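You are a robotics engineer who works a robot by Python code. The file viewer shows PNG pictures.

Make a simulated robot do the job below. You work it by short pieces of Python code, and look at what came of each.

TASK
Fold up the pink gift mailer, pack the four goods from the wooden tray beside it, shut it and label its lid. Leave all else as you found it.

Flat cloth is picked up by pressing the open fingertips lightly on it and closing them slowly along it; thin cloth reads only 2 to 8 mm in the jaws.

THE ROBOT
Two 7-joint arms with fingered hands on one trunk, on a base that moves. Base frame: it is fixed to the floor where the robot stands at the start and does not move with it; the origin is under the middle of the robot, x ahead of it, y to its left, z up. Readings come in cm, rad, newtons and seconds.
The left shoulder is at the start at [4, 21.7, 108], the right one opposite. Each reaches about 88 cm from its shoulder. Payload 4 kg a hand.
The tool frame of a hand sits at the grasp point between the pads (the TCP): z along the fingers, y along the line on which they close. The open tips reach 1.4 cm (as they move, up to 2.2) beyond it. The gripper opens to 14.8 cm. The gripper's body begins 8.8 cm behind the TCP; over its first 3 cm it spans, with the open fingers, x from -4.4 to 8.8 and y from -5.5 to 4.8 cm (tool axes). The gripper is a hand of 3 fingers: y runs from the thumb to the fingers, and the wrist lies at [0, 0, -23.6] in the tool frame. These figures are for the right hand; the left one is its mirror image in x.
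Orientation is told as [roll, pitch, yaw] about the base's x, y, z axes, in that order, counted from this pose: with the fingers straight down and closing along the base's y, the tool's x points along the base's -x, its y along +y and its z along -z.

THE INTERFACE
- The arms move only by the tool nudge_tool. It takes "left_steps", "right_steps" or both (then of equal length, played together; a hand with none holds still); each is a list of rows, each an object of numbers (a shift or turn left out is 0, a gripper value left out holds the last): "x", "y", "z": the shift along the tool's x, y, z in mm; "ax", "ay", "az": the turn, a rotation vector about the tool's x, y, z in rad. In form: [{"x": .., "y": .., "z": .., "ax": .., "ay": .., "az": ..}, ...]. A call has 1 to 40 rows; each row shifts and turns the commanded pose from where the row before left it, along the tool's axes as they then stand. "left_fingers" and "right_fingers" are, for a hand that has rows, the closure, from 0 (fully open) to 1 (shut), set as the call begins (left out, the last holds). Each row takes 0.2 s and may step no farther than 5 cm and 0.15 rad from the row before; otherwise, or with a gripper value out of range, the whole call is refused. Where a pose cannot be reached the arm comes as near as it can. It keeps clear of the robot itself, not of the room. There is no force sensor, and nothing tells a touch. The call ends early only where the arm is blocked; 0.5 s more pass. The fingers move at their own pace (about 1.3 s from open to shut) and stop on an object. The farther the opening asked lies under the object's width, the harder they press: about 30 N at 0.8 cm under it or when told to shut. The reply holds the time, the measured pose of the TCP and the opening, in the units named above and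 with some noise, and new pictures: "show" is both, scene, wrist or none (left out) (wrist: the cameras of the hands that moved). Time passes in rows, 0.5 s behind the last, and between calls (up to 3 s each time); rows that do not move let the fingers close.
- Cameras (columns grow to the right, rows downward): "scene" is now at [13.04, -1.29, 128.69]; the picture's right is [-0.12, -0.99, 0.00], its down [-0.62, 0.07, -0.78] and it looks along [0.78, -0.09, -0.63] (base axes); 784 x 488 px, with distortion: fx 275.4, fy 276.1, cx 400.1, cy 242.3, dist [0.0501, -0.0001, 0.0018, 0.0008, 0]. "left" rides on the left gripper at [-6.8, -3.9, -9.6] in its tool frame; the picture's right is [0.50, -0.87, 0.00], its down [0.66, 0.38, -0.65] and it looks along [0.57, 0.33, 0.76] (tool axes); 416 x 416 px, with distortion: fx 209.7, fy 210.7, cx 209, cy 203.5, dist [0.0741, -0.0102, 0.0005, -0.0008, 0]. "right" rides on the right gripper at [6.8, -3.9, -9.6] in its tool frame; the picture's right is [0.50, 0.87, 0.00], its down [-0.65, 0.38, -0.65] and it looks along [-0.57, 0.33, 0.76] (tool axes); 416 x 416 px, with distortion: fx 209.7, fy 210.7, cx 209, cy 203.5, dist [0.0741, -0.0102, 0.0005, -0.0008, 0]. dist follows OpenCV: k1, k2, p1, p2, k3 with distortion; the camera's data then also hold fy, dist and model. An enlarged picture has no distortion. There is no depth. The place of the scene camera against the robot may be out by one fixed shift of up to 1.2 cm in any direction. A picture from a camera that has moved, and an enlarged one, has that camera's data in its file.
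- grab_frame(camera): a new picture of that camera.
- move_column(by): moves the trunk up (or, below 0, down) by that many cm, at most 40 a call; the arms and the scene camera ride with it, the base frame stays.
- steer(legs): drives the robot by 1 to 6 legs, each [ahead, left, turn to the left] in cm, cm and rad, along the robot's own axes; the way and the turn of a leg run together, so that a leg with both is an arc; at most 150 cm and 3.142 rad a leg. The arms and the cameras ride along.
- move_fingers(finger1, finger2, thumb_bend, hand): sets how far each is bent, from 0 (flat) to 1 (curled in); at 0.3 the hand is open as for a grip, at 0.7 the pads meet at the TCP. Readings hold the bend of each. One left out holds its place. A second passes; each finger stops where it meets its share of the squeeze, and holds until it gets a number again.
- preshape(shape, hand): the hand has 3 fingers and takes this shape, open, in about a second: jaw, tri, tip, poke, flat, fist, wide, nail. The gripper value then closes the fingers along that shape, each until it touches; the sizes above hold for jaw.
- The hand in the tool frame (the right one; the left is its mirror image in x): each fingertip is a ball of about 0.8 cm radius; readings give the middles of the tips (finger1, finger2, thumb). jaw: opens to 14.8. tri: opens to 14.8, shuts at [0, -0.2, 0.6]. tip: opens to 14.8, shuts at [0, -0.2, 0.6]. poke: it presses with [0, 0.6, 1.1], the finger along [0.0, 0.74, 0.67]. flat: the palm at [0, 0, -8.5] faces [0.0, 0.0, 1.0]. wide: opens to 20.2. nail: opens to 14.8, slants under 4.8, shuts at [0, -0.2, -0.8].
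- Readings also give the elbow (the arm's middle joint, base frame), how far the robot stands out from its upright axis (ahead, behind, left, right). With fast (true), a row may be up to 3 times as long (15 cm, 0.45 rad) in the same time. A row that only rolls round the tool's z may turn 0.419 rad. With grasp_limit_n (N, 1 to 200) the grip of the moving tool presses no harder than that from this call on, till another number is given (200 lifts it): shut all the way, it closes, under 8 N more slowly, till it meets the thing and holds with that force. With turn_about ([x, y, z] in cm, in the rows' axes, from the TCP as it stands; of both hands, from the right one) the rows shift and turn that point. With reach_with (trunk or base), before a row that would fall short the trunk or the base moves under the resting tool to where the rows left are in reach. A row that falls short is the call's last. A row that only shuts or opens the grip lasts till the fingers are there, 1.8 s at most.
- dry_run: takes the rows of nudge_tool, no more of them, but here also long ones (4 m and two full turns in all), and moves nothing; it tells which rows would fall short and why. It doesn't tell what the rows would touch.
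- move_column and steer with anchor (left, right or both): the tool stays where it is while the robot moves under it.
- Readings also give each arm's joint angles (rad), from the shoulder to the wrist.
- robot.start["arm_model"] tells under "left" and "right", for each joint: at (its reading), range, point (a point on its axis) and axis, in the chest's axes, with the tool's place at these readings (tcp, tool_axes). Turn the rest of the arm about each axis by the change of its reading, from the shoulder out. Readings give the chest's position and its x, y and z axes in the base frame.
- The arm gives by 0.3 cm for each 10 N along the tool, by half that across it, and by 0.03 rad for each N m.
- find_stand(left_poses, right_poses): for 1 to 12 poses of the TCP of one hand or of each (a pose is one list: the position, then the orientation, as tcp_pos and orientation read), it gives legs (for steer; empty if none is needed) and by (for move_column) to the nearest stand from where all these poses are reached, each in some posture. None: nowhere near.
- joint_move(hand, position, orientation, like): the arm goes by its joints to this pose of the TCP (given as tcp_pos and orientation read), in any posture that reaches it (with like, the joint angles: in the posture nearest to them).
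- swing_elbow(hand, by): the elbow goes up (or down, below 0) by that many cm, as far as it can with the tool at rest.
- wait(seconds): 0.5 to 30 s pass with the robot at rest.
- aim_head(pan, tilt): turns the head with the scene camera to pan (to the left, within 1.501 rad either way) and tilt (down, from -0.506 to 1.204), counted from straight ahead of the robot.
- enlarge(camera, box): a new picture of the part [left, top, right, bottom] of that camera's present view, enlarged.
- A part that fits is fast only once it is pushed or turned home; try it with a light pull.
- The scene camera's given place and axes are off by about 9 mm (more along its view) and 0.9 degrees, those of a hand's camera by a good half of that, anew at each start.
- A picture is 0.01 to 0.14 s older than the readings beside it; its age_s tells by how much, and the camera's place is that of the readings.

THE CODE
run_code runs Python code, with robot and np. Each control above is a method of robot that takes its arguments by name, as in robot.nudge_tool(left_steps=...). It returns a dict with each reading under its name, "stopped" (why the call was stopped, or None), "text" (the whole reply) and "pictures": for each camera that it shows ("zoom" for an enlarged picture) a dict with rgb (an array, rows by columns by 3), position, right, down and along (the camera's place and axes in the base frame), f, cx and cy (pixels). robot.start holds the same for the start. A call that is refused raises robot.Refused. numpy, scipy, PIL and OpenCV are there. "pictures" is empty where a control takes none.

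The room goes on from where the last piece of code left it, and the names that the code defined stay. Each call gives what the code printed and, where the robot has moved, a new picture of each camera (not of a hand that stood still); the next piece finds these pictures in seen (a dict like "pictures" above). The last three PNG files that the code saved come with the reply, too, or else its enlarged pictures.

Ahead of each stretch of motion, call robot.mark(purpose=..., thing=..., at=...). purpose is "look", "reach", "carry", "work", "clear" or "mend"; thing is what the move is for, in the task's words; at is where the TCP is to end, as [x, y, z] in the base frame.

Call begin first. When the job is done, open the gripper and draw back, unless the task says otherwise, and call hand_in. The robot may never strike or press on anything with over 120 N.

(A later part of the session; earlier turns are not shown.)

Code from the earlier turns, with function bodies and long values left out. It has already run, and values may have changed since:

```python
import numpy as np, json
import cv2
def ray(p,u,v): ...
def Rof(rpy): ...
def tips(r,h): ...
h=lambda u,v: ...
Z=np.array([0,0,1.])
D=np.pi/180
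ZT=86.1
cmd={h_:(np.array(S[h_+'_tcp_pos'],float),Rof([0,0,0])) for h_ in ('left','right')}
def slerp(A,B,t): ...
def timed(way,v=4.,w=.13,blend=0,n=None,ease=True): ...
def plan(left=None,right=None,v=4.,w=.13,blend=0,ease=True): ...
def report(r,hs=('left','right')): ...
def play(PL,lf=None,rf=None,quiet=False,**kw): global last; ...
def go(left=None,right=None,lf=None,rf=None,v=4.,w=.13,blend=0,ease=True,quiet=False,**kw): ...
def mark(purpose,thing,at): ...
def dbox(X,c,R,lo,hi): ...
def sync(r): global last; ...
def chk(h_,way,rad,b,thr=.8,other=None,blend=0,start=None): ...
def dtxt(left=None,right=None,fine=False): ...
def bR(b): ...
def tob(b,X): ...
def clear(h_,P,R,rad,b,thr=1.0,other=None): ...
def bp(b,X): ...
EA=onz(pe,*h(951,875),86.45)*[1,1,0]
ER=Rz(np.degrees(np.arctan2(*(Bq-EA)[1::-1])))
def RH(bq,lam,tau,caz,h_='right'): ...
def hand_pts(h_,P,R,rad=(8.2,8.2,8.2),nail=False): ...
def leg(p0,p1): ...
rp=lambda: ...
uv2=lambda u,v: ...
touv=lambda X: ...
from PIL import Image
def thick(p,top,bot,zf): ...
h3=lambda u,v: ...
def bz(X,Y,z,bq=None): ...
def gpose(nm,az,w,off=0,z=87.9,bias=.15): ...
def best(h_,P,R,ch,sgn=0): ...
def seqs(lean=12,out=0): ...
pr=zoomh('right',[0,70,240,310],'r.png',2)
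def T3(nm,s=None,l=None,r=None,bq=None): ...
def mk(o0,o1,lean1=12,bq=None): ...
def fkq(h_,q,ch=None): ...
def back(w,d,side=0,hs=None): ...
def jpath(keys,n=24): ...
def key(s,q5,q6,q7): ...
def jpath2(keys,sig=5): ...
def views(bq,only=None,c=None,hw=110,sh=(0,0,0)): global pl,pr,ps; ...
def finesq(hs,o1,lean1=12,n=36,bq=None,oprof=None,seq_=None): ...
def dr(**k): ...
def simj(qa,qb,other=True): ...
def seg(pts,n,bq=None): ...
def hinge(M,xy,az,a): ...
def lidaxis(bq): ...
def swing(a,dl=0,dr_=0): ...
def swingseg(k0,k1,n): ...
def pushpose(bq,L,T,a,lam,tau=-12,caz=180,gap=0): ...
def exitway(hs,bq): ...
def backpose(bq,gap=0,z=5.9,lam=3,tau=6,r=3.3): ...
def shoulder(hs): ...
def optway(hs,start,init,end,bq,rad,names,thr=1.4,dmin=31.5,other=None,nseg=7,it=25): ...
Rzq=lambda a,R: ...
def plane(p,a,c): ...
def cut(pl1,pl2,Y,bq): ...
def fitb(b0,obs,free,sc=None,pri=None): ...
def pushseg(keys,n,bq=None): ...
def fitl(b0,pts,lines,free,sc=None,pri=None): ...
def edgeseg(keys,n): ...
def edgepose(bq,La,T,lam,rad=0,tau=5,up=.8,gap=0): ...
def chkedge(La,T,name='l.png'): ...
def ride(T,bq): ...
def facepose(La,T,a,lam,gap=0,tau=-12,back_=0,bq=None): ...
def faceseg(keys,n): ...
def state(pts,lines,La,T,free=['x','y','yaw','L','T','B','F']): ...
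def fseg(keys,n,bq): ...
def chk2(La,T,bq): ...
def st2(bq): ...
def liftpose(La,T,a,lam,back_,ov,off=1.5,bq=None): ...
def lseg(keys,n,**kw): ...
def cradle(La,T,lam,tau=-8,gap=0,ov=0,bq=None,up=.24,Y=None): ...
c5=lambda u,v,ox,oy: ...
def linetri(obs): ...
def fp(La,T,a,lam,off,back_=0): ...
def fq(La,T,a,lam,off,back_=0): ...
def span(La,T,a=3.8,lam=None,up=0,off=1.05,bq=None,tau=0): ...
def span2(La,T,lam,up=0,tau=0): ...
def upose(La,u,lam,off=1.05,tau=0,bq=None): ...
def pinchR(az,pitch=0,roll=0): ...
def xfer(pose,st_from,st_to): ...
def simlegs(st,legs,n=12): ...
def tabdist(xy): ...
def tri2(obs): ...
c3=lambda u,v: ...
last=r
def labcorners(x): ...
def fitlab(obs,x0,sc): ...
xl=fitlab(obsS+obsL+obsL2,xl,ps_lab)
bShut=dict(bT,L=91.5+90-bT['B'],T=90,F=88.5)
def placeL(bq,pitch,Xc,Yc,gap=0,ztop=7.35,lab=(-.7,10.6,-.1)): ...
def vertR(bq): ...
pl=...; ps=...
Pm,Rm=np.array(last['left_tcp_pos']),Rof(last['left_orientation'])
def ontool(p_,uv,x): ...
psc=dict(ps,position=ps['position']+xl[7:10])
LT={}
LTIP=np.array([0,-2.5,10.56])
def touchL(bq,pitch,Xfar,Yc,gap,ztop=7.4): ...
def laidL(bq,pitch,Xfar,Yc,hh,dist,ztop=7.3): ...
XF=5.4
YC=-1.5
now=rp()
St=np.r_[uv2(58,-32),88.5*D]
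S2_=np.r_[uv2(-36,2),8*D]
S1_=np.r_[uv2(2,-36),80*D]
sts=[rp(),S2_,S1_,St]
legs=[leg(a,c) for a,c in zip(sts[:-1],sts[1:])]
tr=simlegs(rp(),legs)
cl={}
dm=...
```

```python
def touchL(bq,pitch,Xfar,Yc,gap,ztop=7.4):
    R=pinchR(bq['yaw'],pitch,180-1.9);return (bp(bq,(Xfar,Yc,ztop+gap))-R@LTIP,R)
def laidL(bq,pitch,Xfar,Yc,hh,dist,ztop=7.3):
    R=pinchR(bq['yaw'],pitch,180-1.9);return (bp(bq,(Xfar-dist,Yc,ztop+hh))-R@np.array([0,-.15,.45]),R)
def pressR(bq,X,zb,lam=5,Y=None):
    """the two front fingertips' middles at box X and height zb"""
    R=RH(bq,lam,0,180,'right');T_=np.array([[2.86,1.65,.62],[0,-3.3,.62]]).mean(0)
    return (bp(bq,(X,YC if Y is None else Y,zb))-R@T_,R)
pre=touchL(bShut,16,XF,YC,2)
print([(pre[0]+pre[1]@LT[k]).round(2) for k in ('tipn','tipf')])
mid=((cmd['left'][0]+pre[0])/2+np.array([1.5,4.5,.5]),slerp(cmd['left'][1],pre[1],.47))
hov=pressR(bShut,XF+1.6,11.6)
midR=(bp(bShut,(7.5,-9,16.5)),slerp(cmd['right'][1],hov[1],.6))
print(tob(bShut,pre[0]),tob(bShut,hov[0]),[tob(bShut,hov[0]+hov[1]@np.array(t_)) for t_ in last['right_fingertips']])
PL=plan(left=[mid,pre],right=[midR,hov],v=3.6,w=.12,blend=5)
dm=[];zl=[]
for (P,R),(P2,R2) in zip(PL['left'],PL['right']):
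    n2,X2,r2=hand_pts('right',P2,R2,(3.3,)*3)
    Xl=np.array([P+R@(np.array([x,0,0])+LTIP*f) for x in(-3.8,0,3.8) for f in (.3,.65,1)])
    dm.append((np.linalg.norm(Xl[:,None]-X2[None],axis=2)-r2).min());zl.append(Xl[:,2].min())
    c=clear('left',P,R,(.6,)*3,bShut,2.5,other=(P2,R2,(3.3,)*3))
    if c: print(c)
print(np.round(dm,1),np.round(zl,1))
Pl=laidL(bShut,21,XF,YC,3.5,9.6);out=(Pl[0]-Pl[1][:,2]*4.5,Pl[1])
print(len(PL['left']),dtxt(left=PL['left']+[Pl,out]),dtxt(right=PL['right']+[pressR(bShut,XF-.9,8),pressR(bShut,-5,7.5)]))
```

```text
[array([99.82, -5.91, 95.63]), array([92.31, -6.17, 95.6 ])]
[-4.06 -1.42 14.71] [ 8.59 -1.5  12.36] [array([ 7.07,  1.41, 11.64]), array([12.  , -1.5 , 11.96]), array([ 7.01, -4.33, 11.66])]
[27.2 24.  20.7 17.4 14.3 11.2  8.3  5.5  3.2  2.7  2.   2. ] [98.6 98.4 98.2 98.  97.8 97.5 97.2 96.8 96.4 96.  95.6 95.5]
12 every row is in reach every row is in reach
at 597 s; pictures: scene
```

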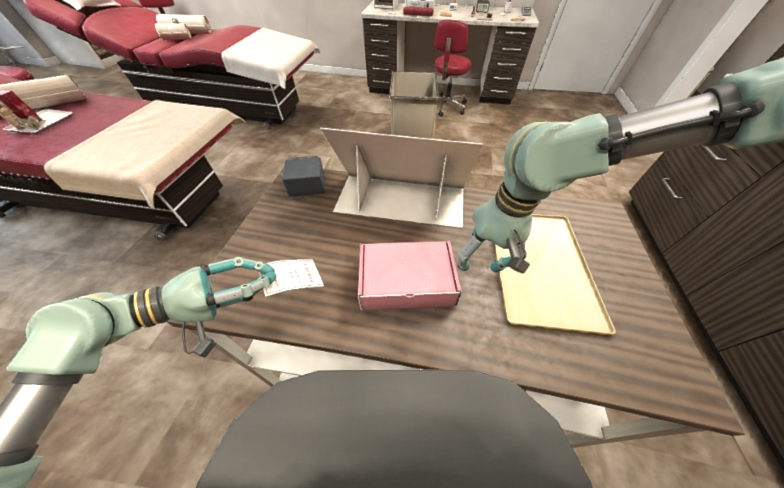

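```python
pre=touchL(bShut,16,XF,YC,2.3)
PL=plan(left=[mid,pre],right=[midR,(hov[0]+Z*.3,hov[1])],v=3.2,w=.11,blend=5)
mark('carry','label',pre[0])
r=play(PL)
views(bShut,['lid'],c=bz(0,-1,96),hw=80)
```

```text
left tcp [ 96.72 -15.56 101.22] err [ 0.305 -0.061 -0.014] rot [ 0.     0.003 -0.003] gap 0.07 bend [0.71, 0.72, 0.7]
   tips [[97.35, -15.05, 101.47], [96.25, -15.13, 101.49], [96.67, -15.23, 100.56]] q [0.435, 0.058, -1.302, 1.976, 1.646, 2.023, -2.637]
right tcp [96.14 -2.72 98.96] err [0.247 0.137 0.077] rot [ 0.    -0.001 -0.004] gap 4.97 bend [0.56, 0.56, 0.57]
   tips [[93.3, -4.36, 98.23], [95.99, 0.69, 98.56], [99.04, -4.18, 98.26]] q [1.663, 0.127, -2.089, 1.201, 2.135, -1.281, 0.288]
at 602 s; pictures: scene, right, left, l.png, r.png, s.png
```

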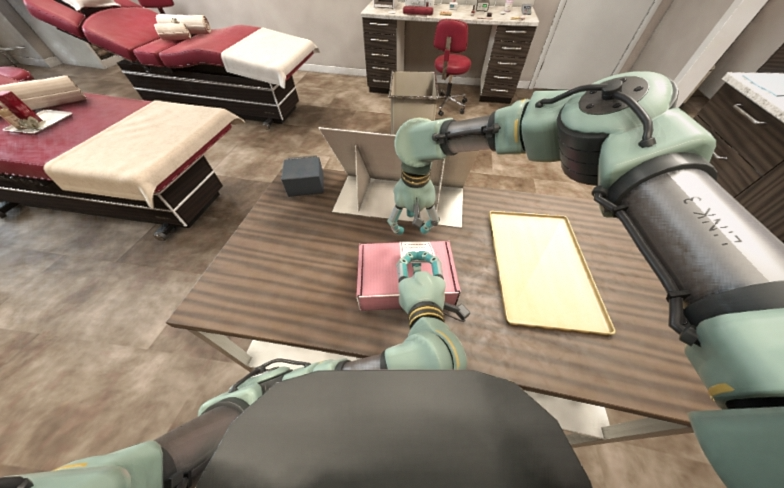

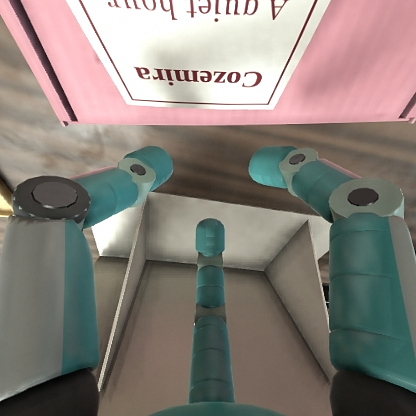

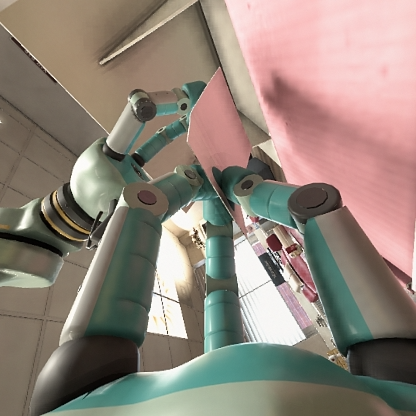

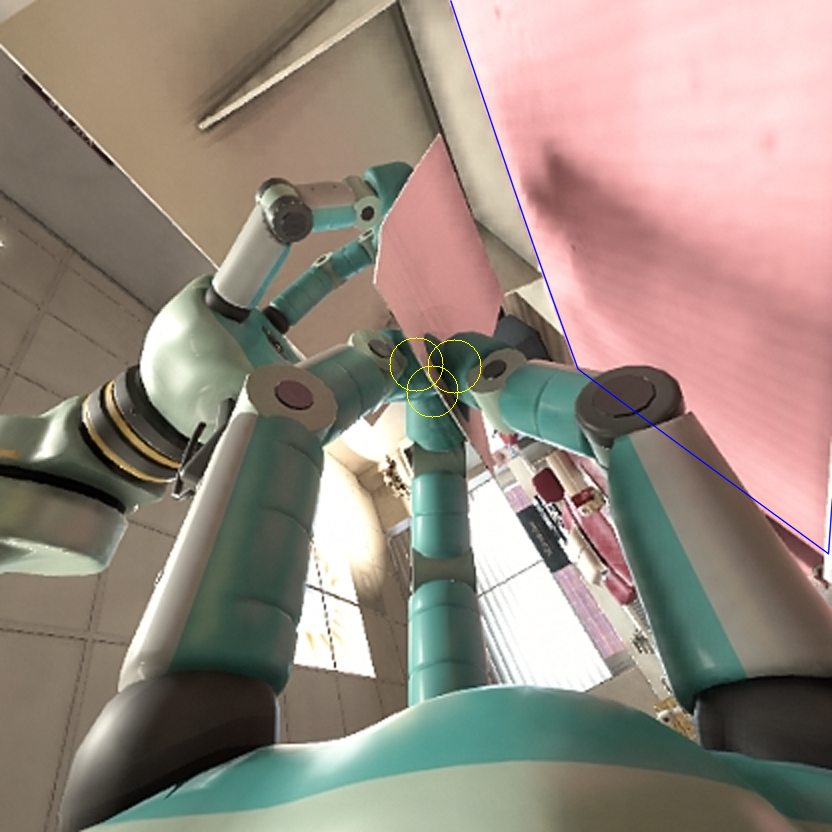

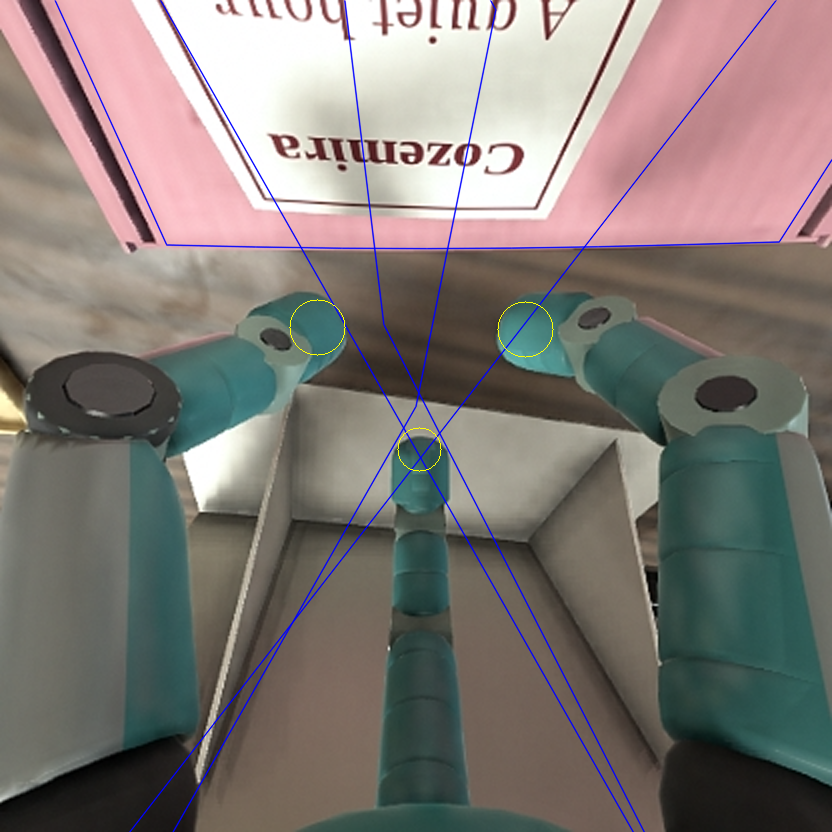

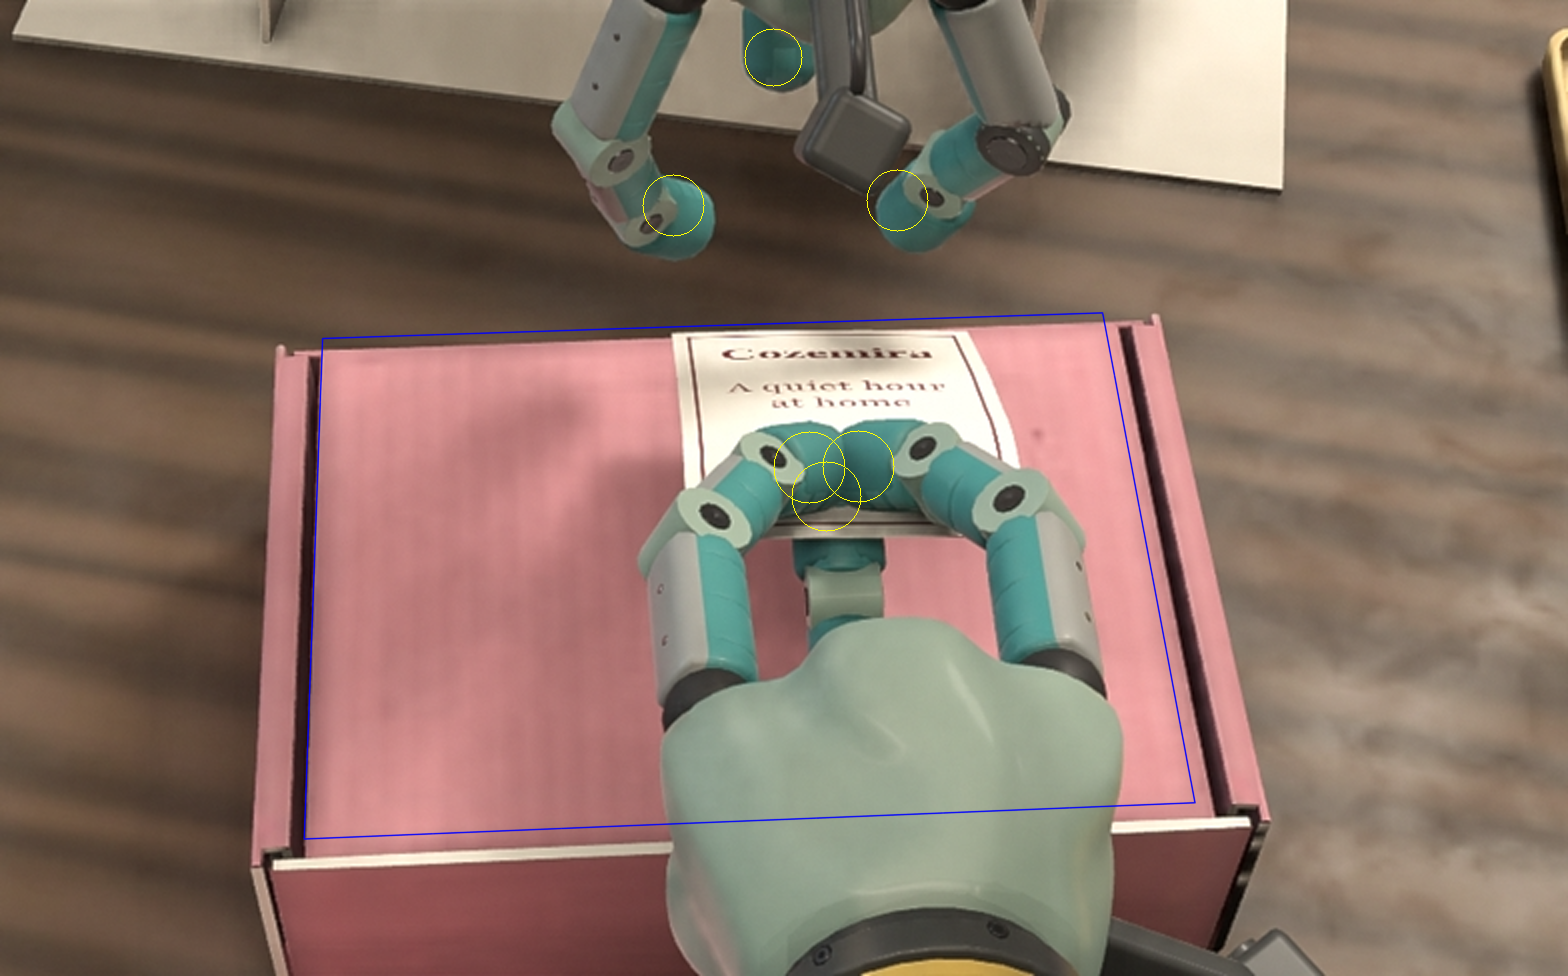

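```python
for a,c in [((255,210),(440,134)),((547,219),(503,290))]:
    X,e=tri2([(pr,h(*a)),(pl,h(*c))]);print(tob(bShut,X),e)
for uv in [(158,246),(790,243),(450,250)]:
    o_,d=ray(pr,*h(*uv));print(uv,tob(bShut,o_+d*(bShut['z']+7.45-o_[2])/d[2]))
print(tri2([(pr,h(790,243)),(pl,h(577,369))]),tob(bShut,tri2([(pr,h(790,243)),(pl,h(577,369))])[0]))
print(tob(bShut,last['left_tcp_pos']),tob(bShut,cmd['left'][0]),[tob(bShut,t_) for t_ in tips(last,'right')])
```

```text
[ 4.74 -5.83 10.08] [[4.4, -1.9], [-2.6, -2.2]]
[5.09 1.66 9.98] [[0.1, -0.0], [-0.0, -0.0]]
(158, 246) [  7.12 -10.65   7.45]
(790, 243) [ 7.13 10.67  7.45]
(450, 250) [ 7.14 -0.69  7.45]
(array([83.7, -4.7, 93.4]), [[-2.4, 0.6], [0.1, 0.9]]) [ 7.33 10.77  7.18]
[-4.14 -1.72 15.  ] [-4.06 -1.42 15.01] [array([ 7.21,  1.16, 12.01]), array([12.12, -1.77, 12.33]), array([ 7.12, -4.58, 12.04])]
at 602 s; pictures: none, as the robot has not moved
```

```python
XF=5.36;YC=-1.9
Pm,Rm=np.array(last['left_tcp_pos']),Rof(last['left_orientation'])
tipT=Rm.T@(bp(bShut,(4.92,-2.08,10.0))-Pm);print(tipT.round(2))
def RL(pitch): return pinchR(bShut['yaw']+2,pitch,180-1.9)
errL=(Pm-cmd['left'][0])*np.array([.7,0,0]);errR=(np.array(last['right_tcp_pos'])-cmd['right'][0])*.7
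T1=(bp(bShut,(XF,YC,7.45))-RL(18)@tipT-errL,RL(18))
pin=np.array([tipT[0],-.15,.45])
Yp=YC-9.45*np.sin(2*D)
T2=(bp(bShut,(XF-9.45,Yp,10.85))-RL(21)@pin-errL,RL(21))
print(tob(bShut,T1[0]),tob(bShut,T2[0]),clear('left',*T2,(.6,)*3,bShut,1.5))
R1=pressR(bShut,5.0,9.9);R2=pressR(bShut,4.4,7.92)
R1=(R1[0]-errR,R1[1]);R2=(R2[0]-errR,R2[1])
pL=timed([cmd['left'],T1,T2],1.0,.1,.6,None,True)
pR=timed([cmd['right'],R1],1.,.1,0,len(pL),False)+timed([R1,R2],.9,.1,0,3,True)
pL=pL+[pL[-1]]*3
print(len(pL),clear('left',*T2,(.6,)*3,None,4,other=(*R2,(3.3,)*3)))
t=dtxt(left=pL,right=pR);print(t)
if 'every row' in t:
    mark('carry','label',T2[0])
    r=play({'left':pL,'right':pR})
    print(last['right_fingertips'],[tob(bShut,t_) for t_ in tips(last,'right')])
    views(bShut,['F'],c=bz(0,-1,96),hw=80)
    Image.fromarray(cv2.resize(pr['rgb'],None,fx=2,fy=2,interpolation=cv2.INTER_CUBIC)).save('r.png')
```

```text
[-0.27 -2.32 10.08]
[-3.51 -1.65 12.77] [-4.46 -1.75 11.14] {'F': ('f2m', 0.91), 'lid': ('f2m', 1.31), 'tuck': ('f2m', 1.31)}
9 {}
every row is in reach
left tcp [ 97.09 -15.84  97.3 ] err [ 0.321  0.039 -0.064] rot [ 0.001  0.005 -0.002] gap 0.07 bend [0.71, 0.72, 0.7]
   tips [[97.7, -15.29, 97.5], [96.6, -15.4, 97.53], [97.03, -15.57, 96.62]] q [0.412, 0.037, -1.3, 1.883, 1.686, 2.026, -2.571]
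right tcp [96.51 -5.28 95.16] err [0.265 0.25  0.311] rot [-0.    -0.002 -0.002] gap 5.02 bend [0.56, 0.56, 0.57]
   tips [[93.67, -6.93, 94.43], [96.36, -1.88, 94.75], [99.41, -6.73, 94.47]] q [1.625, 0.141, -2.145, 1.299, 2.028, -1.176, 0.358]
[[2.82, 1.73, 0.59], [-2.91, 1.68, 0.7], [0.0, -3.27, 0.56]] [array([4.63, 0.91, 8.21]), array([ 9.55, -2.01,  8.53]), array([ 4.55, -4.83,  8.24])]
at 605 s; pictures: scene, right, left, l.png, s.png, r.png
```

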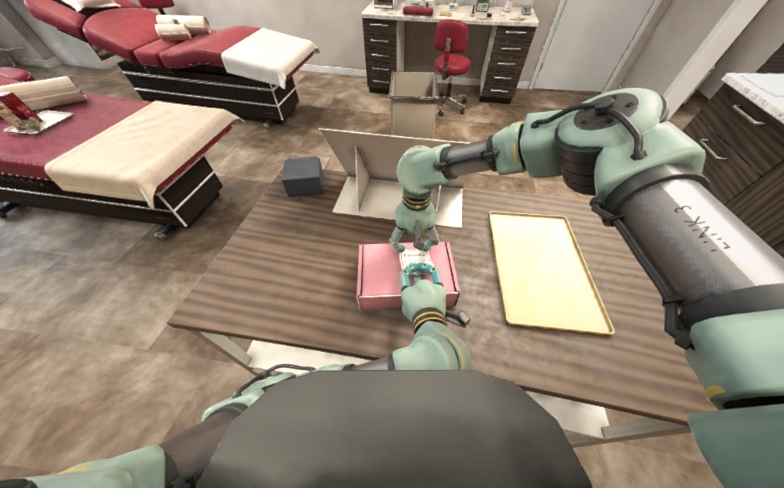

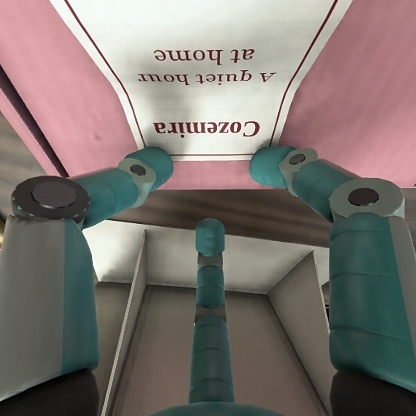

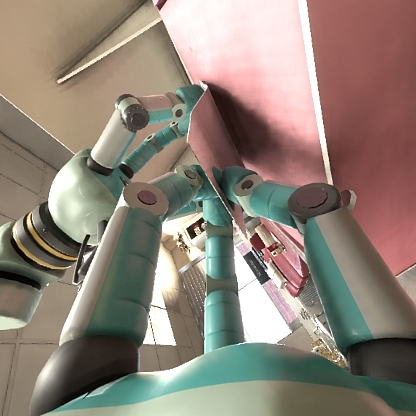

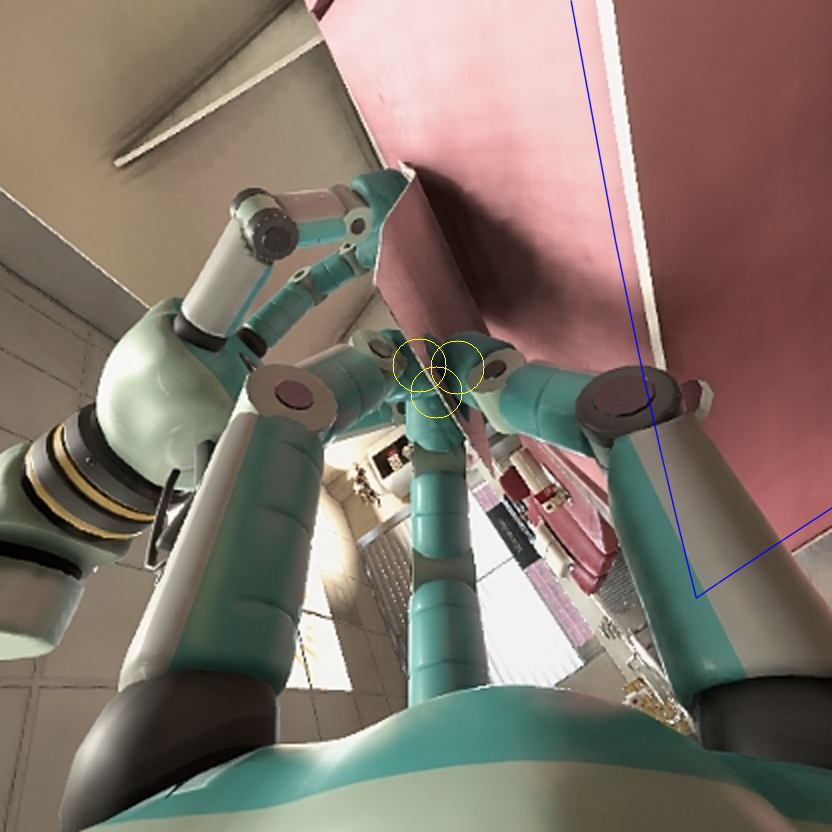

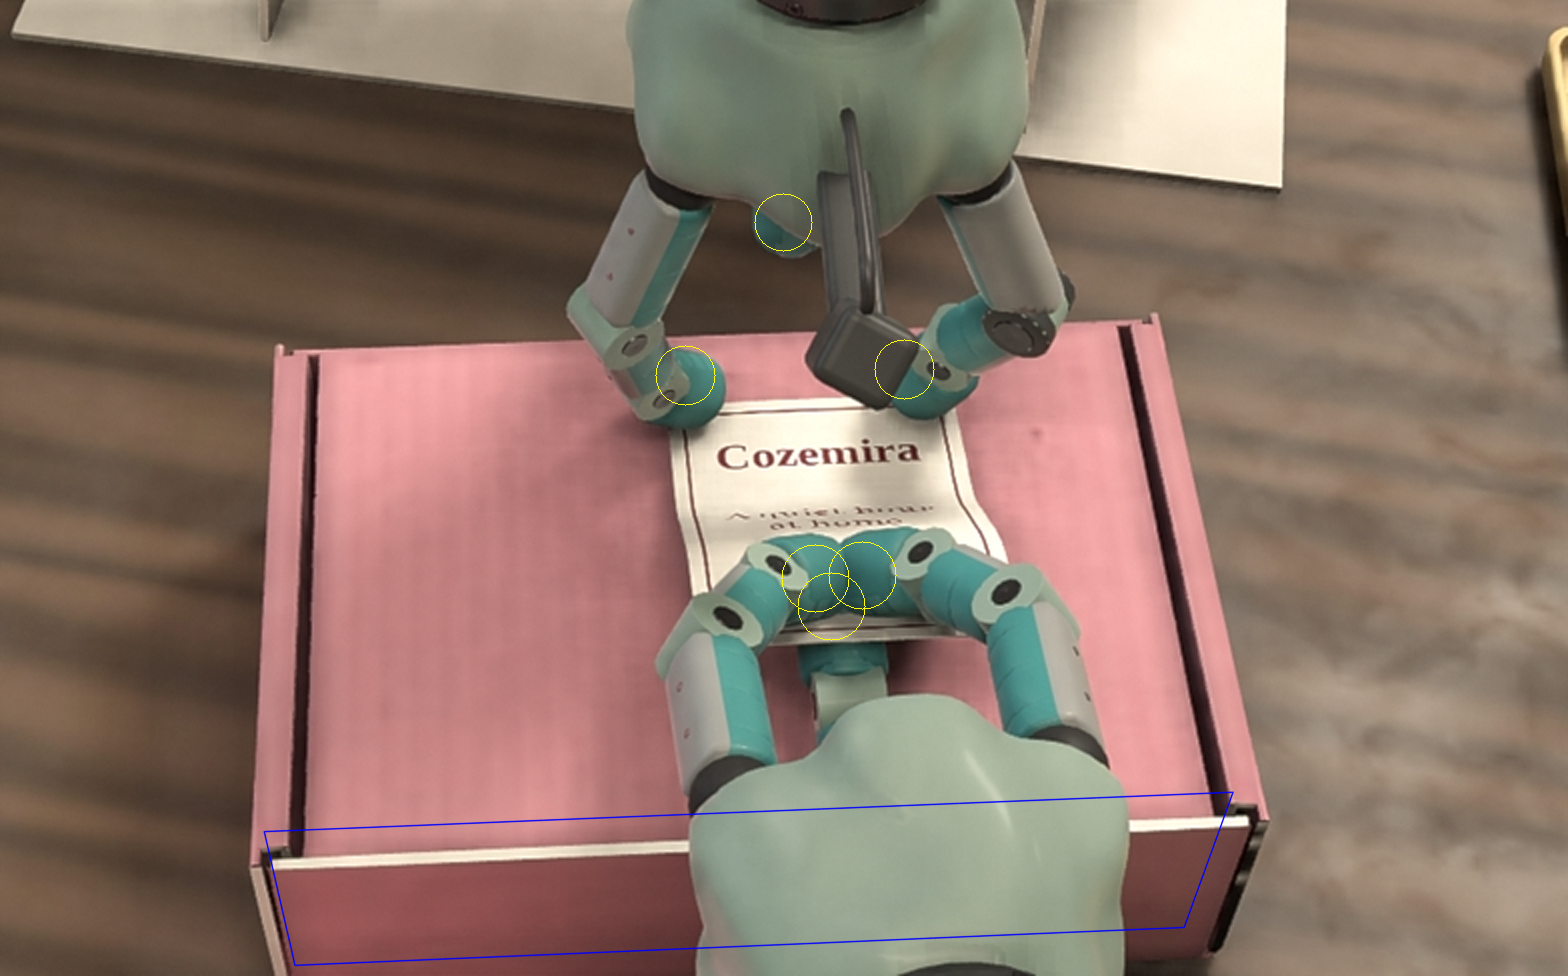

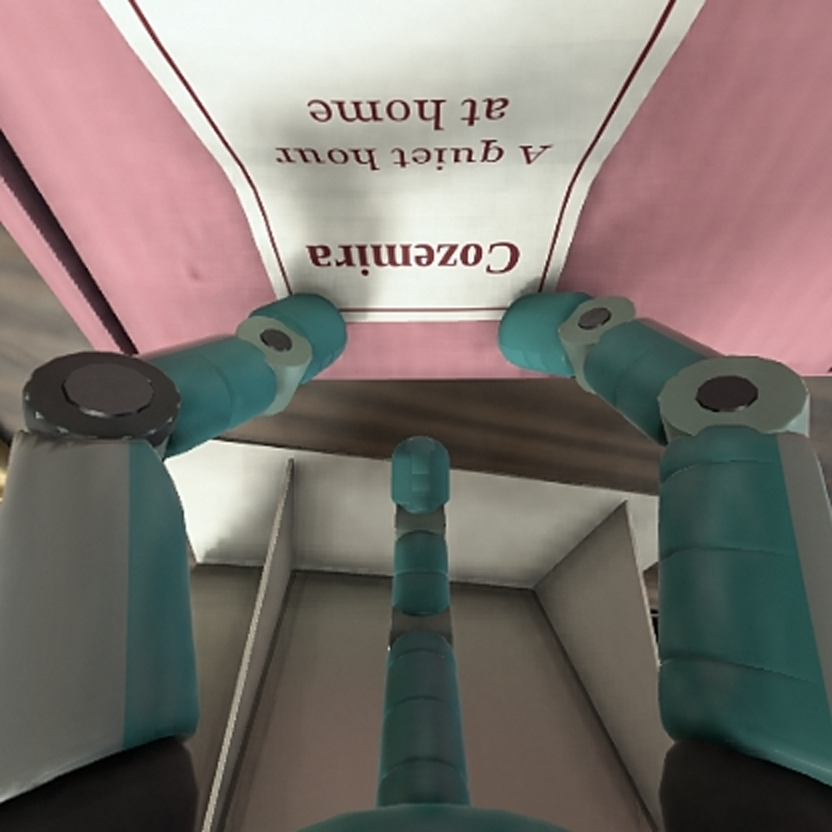

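```python
out1=(cmd['left'][0]-cmd['left'][1][:,2]*4.5+Z*.3,cmd['left'][1])
mark('clear','label',out1[0])
r=robot.move_fingers(finger1=.62,finger2=.62,thumb_bend=.7,hand='left');last=r;print(r['left_bend'],r['left_fingertips'])
t=dtxt(left=[out1]);print(t,chk('left',[out1],(2.3,2.3,.8),dict(bShut,F=84),1.5))
if 'every row' in t:
    r=go(left=[out1],v=1.6)
    report(r,['right'])
    views(bShut,['F'],c=bz(-2,-1,95),hw=80)
    Image.fromarray(cv2.resize(pr['rgb'],None,fx=2,fy=2,interpolation=cv2.INTER_CUBIC)).save('r.png')
```

```text
[0.61, 0.62, 0.7] [[-2.14, 1.3, 0.61], [1.94, 1.22, 0.62], [0.03, 0.09, 0.26]]
every row is in reach {'F': ('f2m', 1.34, 0, [96.8, -16.7, 97.7])}
left tcp [ 97.19 -20.06  99.31] err [0.074 0.006 0.033] rot [ 0.001  0.005 -0.002] gap 1.11 bend [0.62, 0.62, 0.7]
   tips [[98.95, -18.99, 100.22], [95.14, -19.23, 100.18], [97.15, -19.64, 98.51]] q [0.304, 0.0, -1.293, 1.998, 1.532, 2.094, -2.731]
right tcp [96.59 -5.39 95.02] err [0.345 0.14  0.171] rot [-0.002  0.001 -0.002] gap 5.04 bend [0.57, 0.56, 0.56]
   tips [[93.87, -7.07, 94.3], [96.43, -1.99, 94.61], [99.49, -6.84, 94.32]] q [1.621, 0.143, -2.145, 1.299, 2.026, -1.173, 0.356]
at 607 s; pictures: scene, left, l.png, s.png, r.png
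```

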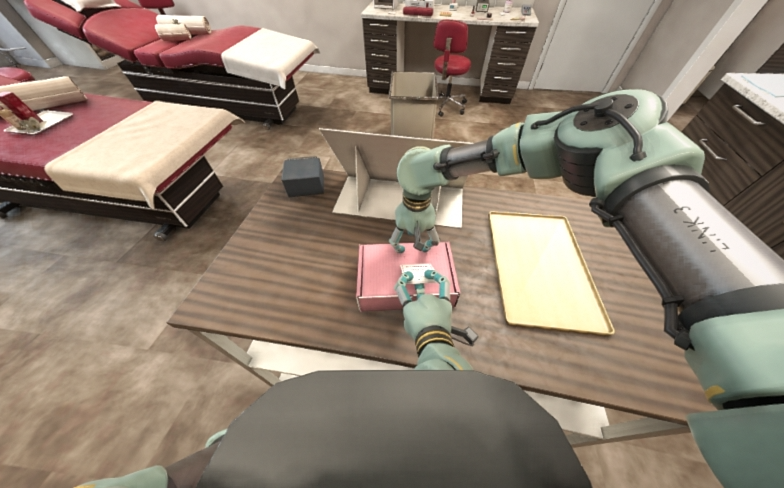

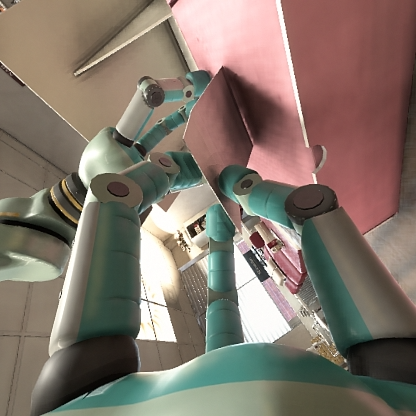

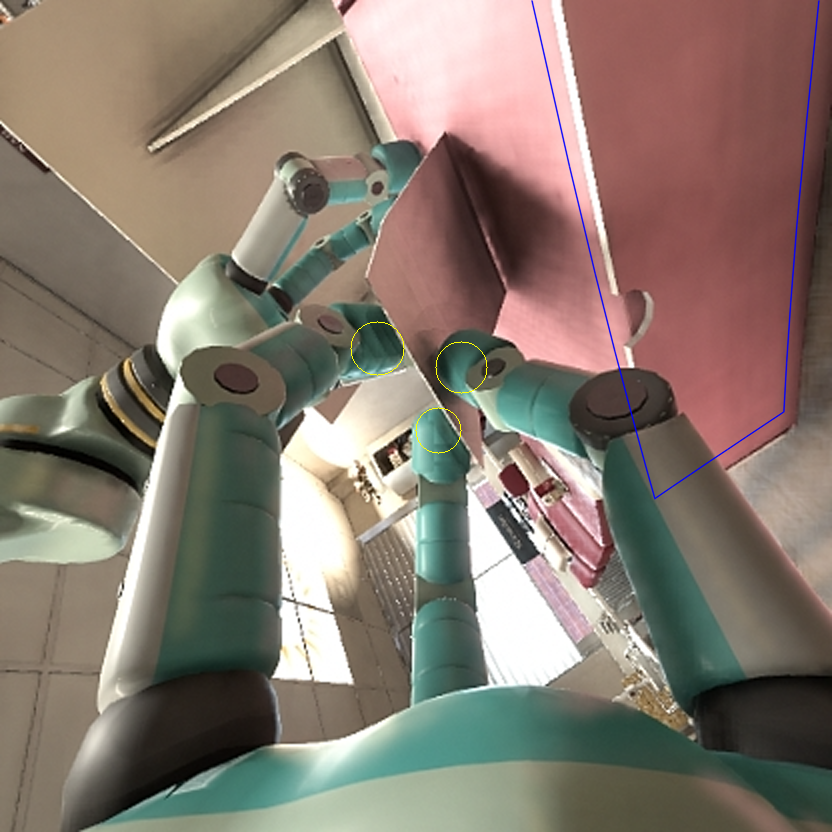

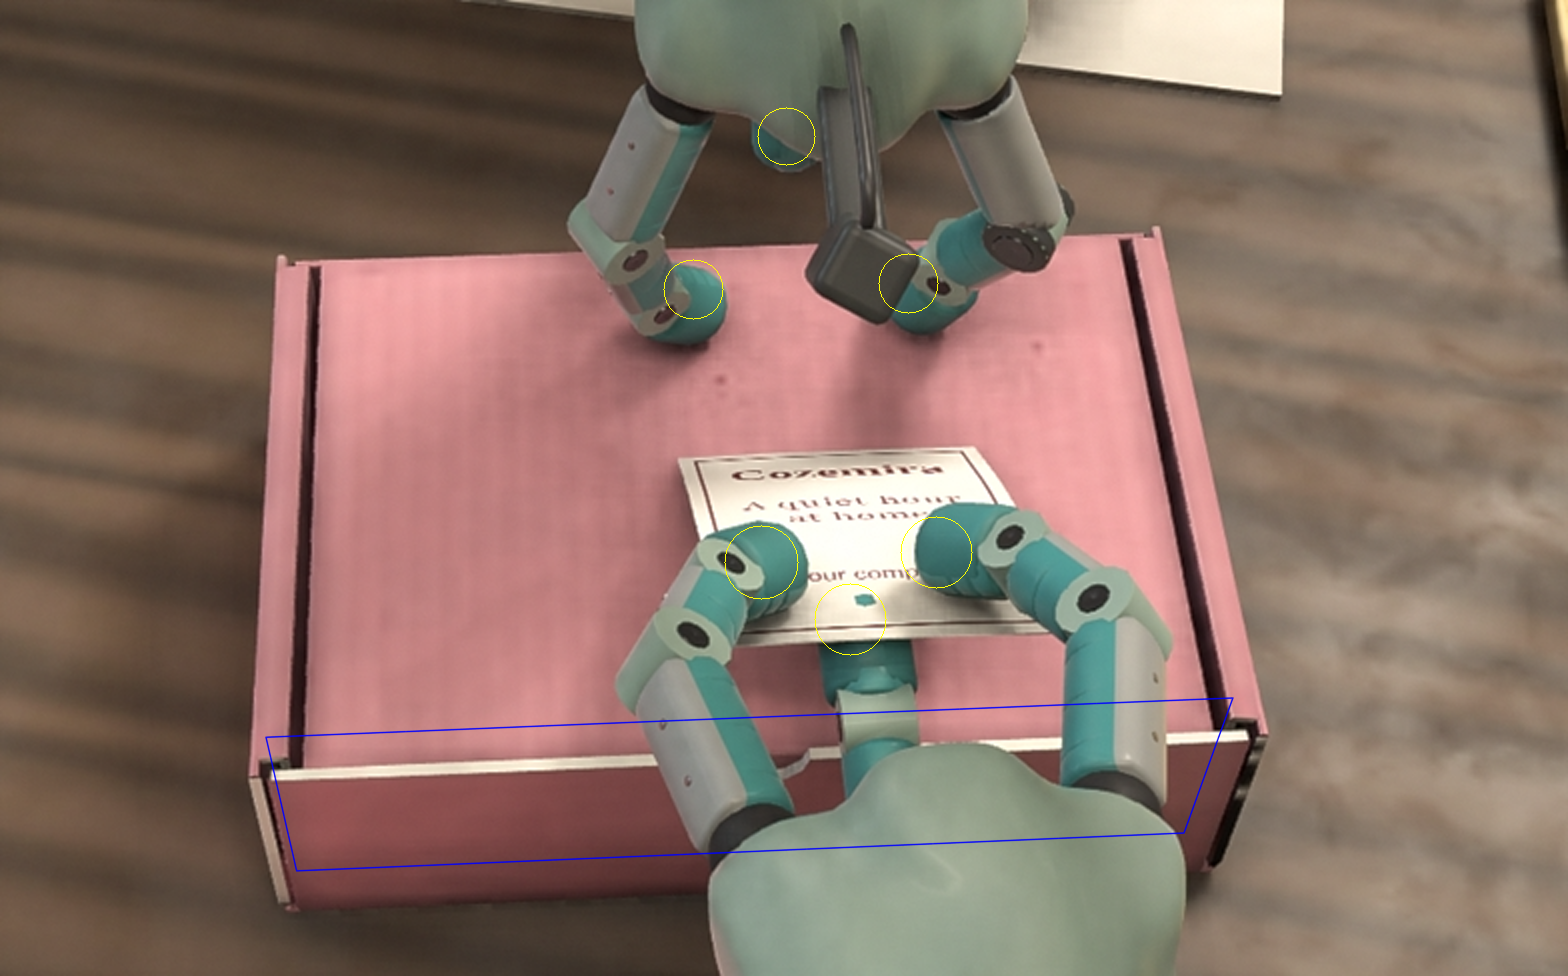

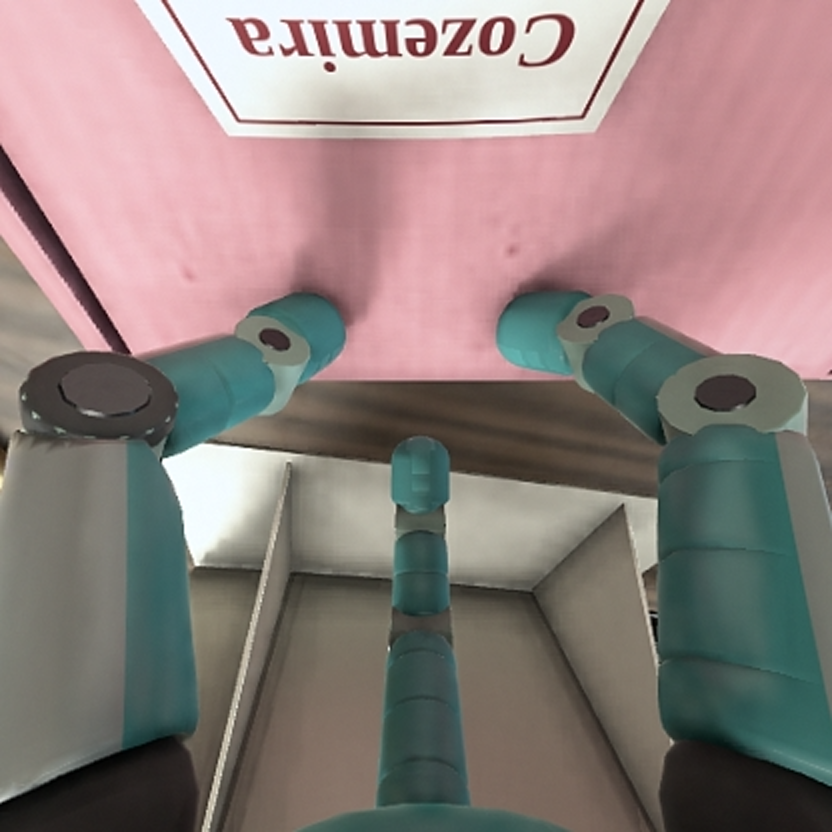

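```python
Pm,Rm=np.array(last['left_tcp_pos']),Rof(last['left_orientation'])
cs=[]
for a,c in [((229,136),(445,133)),((595,133),(505,291))]:
    X,e=tri2([(pr,h(*a)),(pl,h(*c))]);cs.append(X);print(tob(bShut,X),e,(Rm.T@(X-Pm)).round(2))
for uv,x in [((366,277),-3.9),((380,220),-3.9),((490,478),3.7)]: print(uv,ontool(pl,h(*uv),x))
for uv in [(450,381)]:
    o_,d=ray(pr,*h(*uv));print(uv,tob(bShut,o_+d*(bShut['z']+7.4-o_[2])/d[2]))
for uv in [(562,30),(620,310)]:
    o_,d=ray(pl,*h(*uv));print('F top',uv,tob(bShut,o_+d*(bShut['z']+7.25-o_[2])/d[2]))
print([tob(bShut,t_) for t_ in tips(last,'left')],[tob(bShut,t_) for t_ in tips(last,'right')])
Image.fromarray(cv2.resize(pl['rgb'][40:260,150:370],None,fx=5,fy=5,interpolation=cv2.INTER_CUBIC)).save('z.png')
```

```text
[ 0.23 -5.81  7.18] [[4.2, -2.2], [-2.0, -1.7]] [-4.08 -2.52 10.28]
[0.19 1.6  7.28] [[2.3, -1.1], [-0.3, -0.8]] [ 3.32 -2.14 10.44]
(366, 277) [-3.9   0.07  0.07]
(380, 220) [-3.9   0.03  4.22]
(490, 478) [ 3.7   0.25 -0.54]
(450, 381) [ 7.03 -1.06  7.4 ]
F top (562, 30) [-8.53 -7.59  7.25]
F top (620, 310) [-8.53 -0.54  7.25]
[array([-7.67, -3.78, 14.  ]), array([-7.73,  0.03, 13.96]), array([-8.23, -1.96, 12.29])] [array([4.48, 0.72, 8.08]), array([ 9.43, -2.08,  8.39]), array([ 4.44, -4.9 ,  8.1 ])]
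at 607 s; pictures: z.png
```

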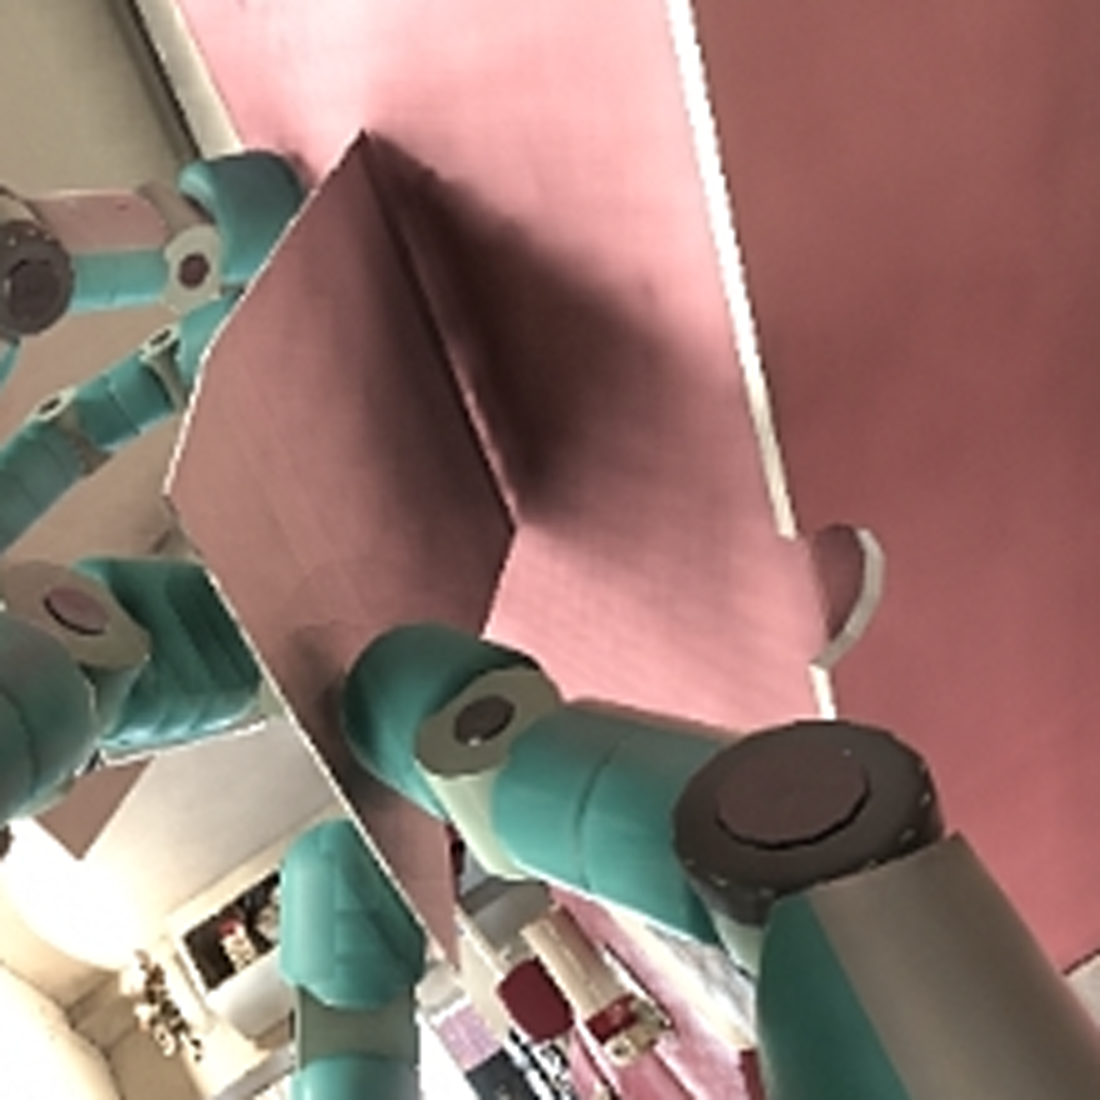

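```python
tipT=Rm.T@((cs[0]+cs[1])/2-Pm);pin=np.array([tipT[0],.2,.45]);XF=5.25
errL=np.array([.15,0,0]);errR=np.array([.28,.15,0])
bF84=dict(bShut,F=83.5)
Tl=(cmd['left'][0]+bR(bShut)@[1.2,0,1.3],cmd['left'][1])
T0=(bp(bShut,(XF-.2,YC,8.2))-RL(20)@tipT-errL,RL(20))
T1=(bp(bShut,(XF,YC,7.35))-RL(20)@tipT-errL,RL(20))
T2=(bp(bShut,(XF-9.36,YC-.3,10.55))-RL(20)@pin-errL,RL(20))
print([tob(bShut,p[0]) for p in (Tl,T0,T1,T2)],clear('left',*T2,(2.3,2.3,0),bF84,1.5))
def pR_(X,zb,lam=5): P,R=pressR(bShut,X,zb,lam);return (P-errR,R)
Ra,Rb,Rc=pR_(6.2,11.2),pR_(3.9,9.9),pR_(3.35,7.55)
pL=timed([cmd['left'],Tl,T0,T1,T2],1.5,.1,.7,None,True);n=len(pL)
pR=timed([cmd['right'],Ra],1,.1,0,3,False)+[Ra]*(n-5)+timed([Ra,Rb],1,.1,0,2,False)+timed([Rb,Rc],.9,.1,0,3,True)+[Rc]*2
pL=pL+[pL[-1]]*5
dm=[]
for (P,R),(P2,R2) in zip(pL,pR):
    n2,X2,r2=hand_pts('right',P2,R2,(3.3,)*3);Xl=np.array([P+R@(np.array([x,0,0])+tipT*f) for x in(-2.9,2.9) for f in (.65,.8,1)]);Xl[:,2]=np.maximum(Xl[:,2],93.6)
    dm.append((np.linalg.norm(Xl[:,None]-X2[None],axis=2)-r2).min())
    c=clear('left',P,R,(2.3,2.3,0),None,2,other=(P2,R2,(3.3,)*3))
    if c: print(c)
print(n,np.round(dm,1))
t=dtxt(left=pL,right=pR);print(t)
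```

```text
[array([-7.46, -1.9 , 14.36]), array([-3.9 , -1.6 , 13.92]), array([-3.7 , -1.6 , 13.07]), array([-4.61, -1.69, 10.5 ])] {'F': ('f2p', 0.35), 'lid': ('f2m', 0.98), 'tuck': ('f2m', 0.98)}
8 [ 3.7  3.5  3.4  2.6  2.7  3.2  2.4  1.8  1.3  0.2 -0.2 -0.2 -0.2]
every row is in reach
at 607 s; pictures: scene
```

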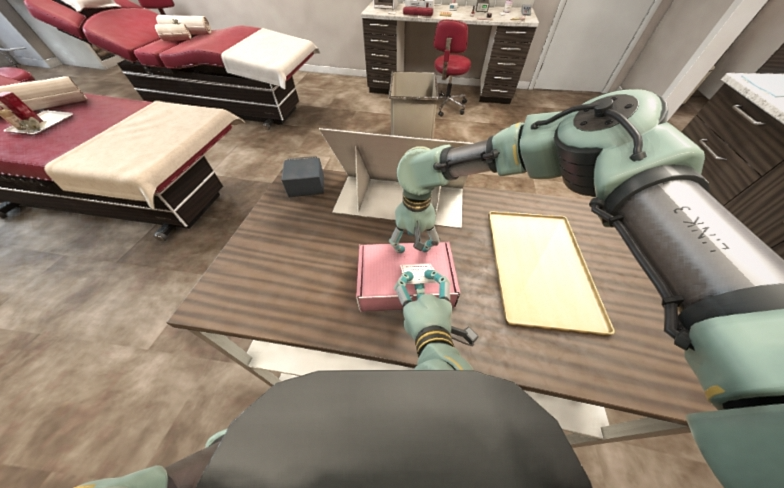

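```python
T2=(bp(bShut,(XF-9.15,YC-.3,10.85))-RL(21)@pin-errL,RL(21))
print(clear('left',*T2,(2.3,2.3,0),bF84,1.5))
pL=timed([cmd['left'],Tl,T0,T1,T2],1.5,.1,.7,8,True);pL=pL+[pL[-1]]*5
mark('mend','label',T2[0])
r=play({'left':pL,'right':pR})
print(last['right_fingertips'],[tob(bShut,t_) for t_ in tips(last,'right')])
def plain():
    views(bShut,['sL'],c=bz(-1,-1,95),hw=80)
    for p_,nm in ((pr,'r.png'),(pl,'l.png'),(ps,'s.png')): Image.fromarray(cv2.resize(p_['rgb'],None,fx=2,fy=2,interpolation=cv2.INTER_CUBIC)).save(nm)
plain()
```

```text
{'F': ('f2p', 0.57), 'lid': ('f2m', 1.25), 'tuck': ('f2m', 1.25)}
left tcp [ 96.83 -15.85  97.01] err [ 0.123 -0.025 -0.024] rot [ 0.003  0.005 -0.001] gap 1.14 bend [0.62, 0.62, 0.7]
   tips [[98.59, -14.79, 97.93], [94.78, -15.02, 97.88], [96.82, -15.32, 96.12]] q [0.41, 0.042, -1.302, 1.873, 1.691, 2.014, -2.553]
right tcp [96.58 -6.49 94.99] err [0.393 0.143 0.457] rot [-0.001 -0.001 -0.003] gap 5.09 bend [0.57, 0.56, 0.56]
   tips [[93.75, -8.12, 94.31], [96.43, -3.09, 94.58], [99.48, -7.94, 94.3]] q [1.635, 0.148, -2.164, 1.351, 2.004, -1.152, 0.398]
[[2.8, 1.73, 0.54], [-2.91, 1.68, 0.7], [0.0, -3.27, 0.56]] [array([3.43, 0.89, 8.09]), array([ 8.34, -2.03,  8.36]), array([ 3.34, -4.84,  8.07])]
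at 611 s; pictures: scene, right, left, r.png, l.png, s.png
```

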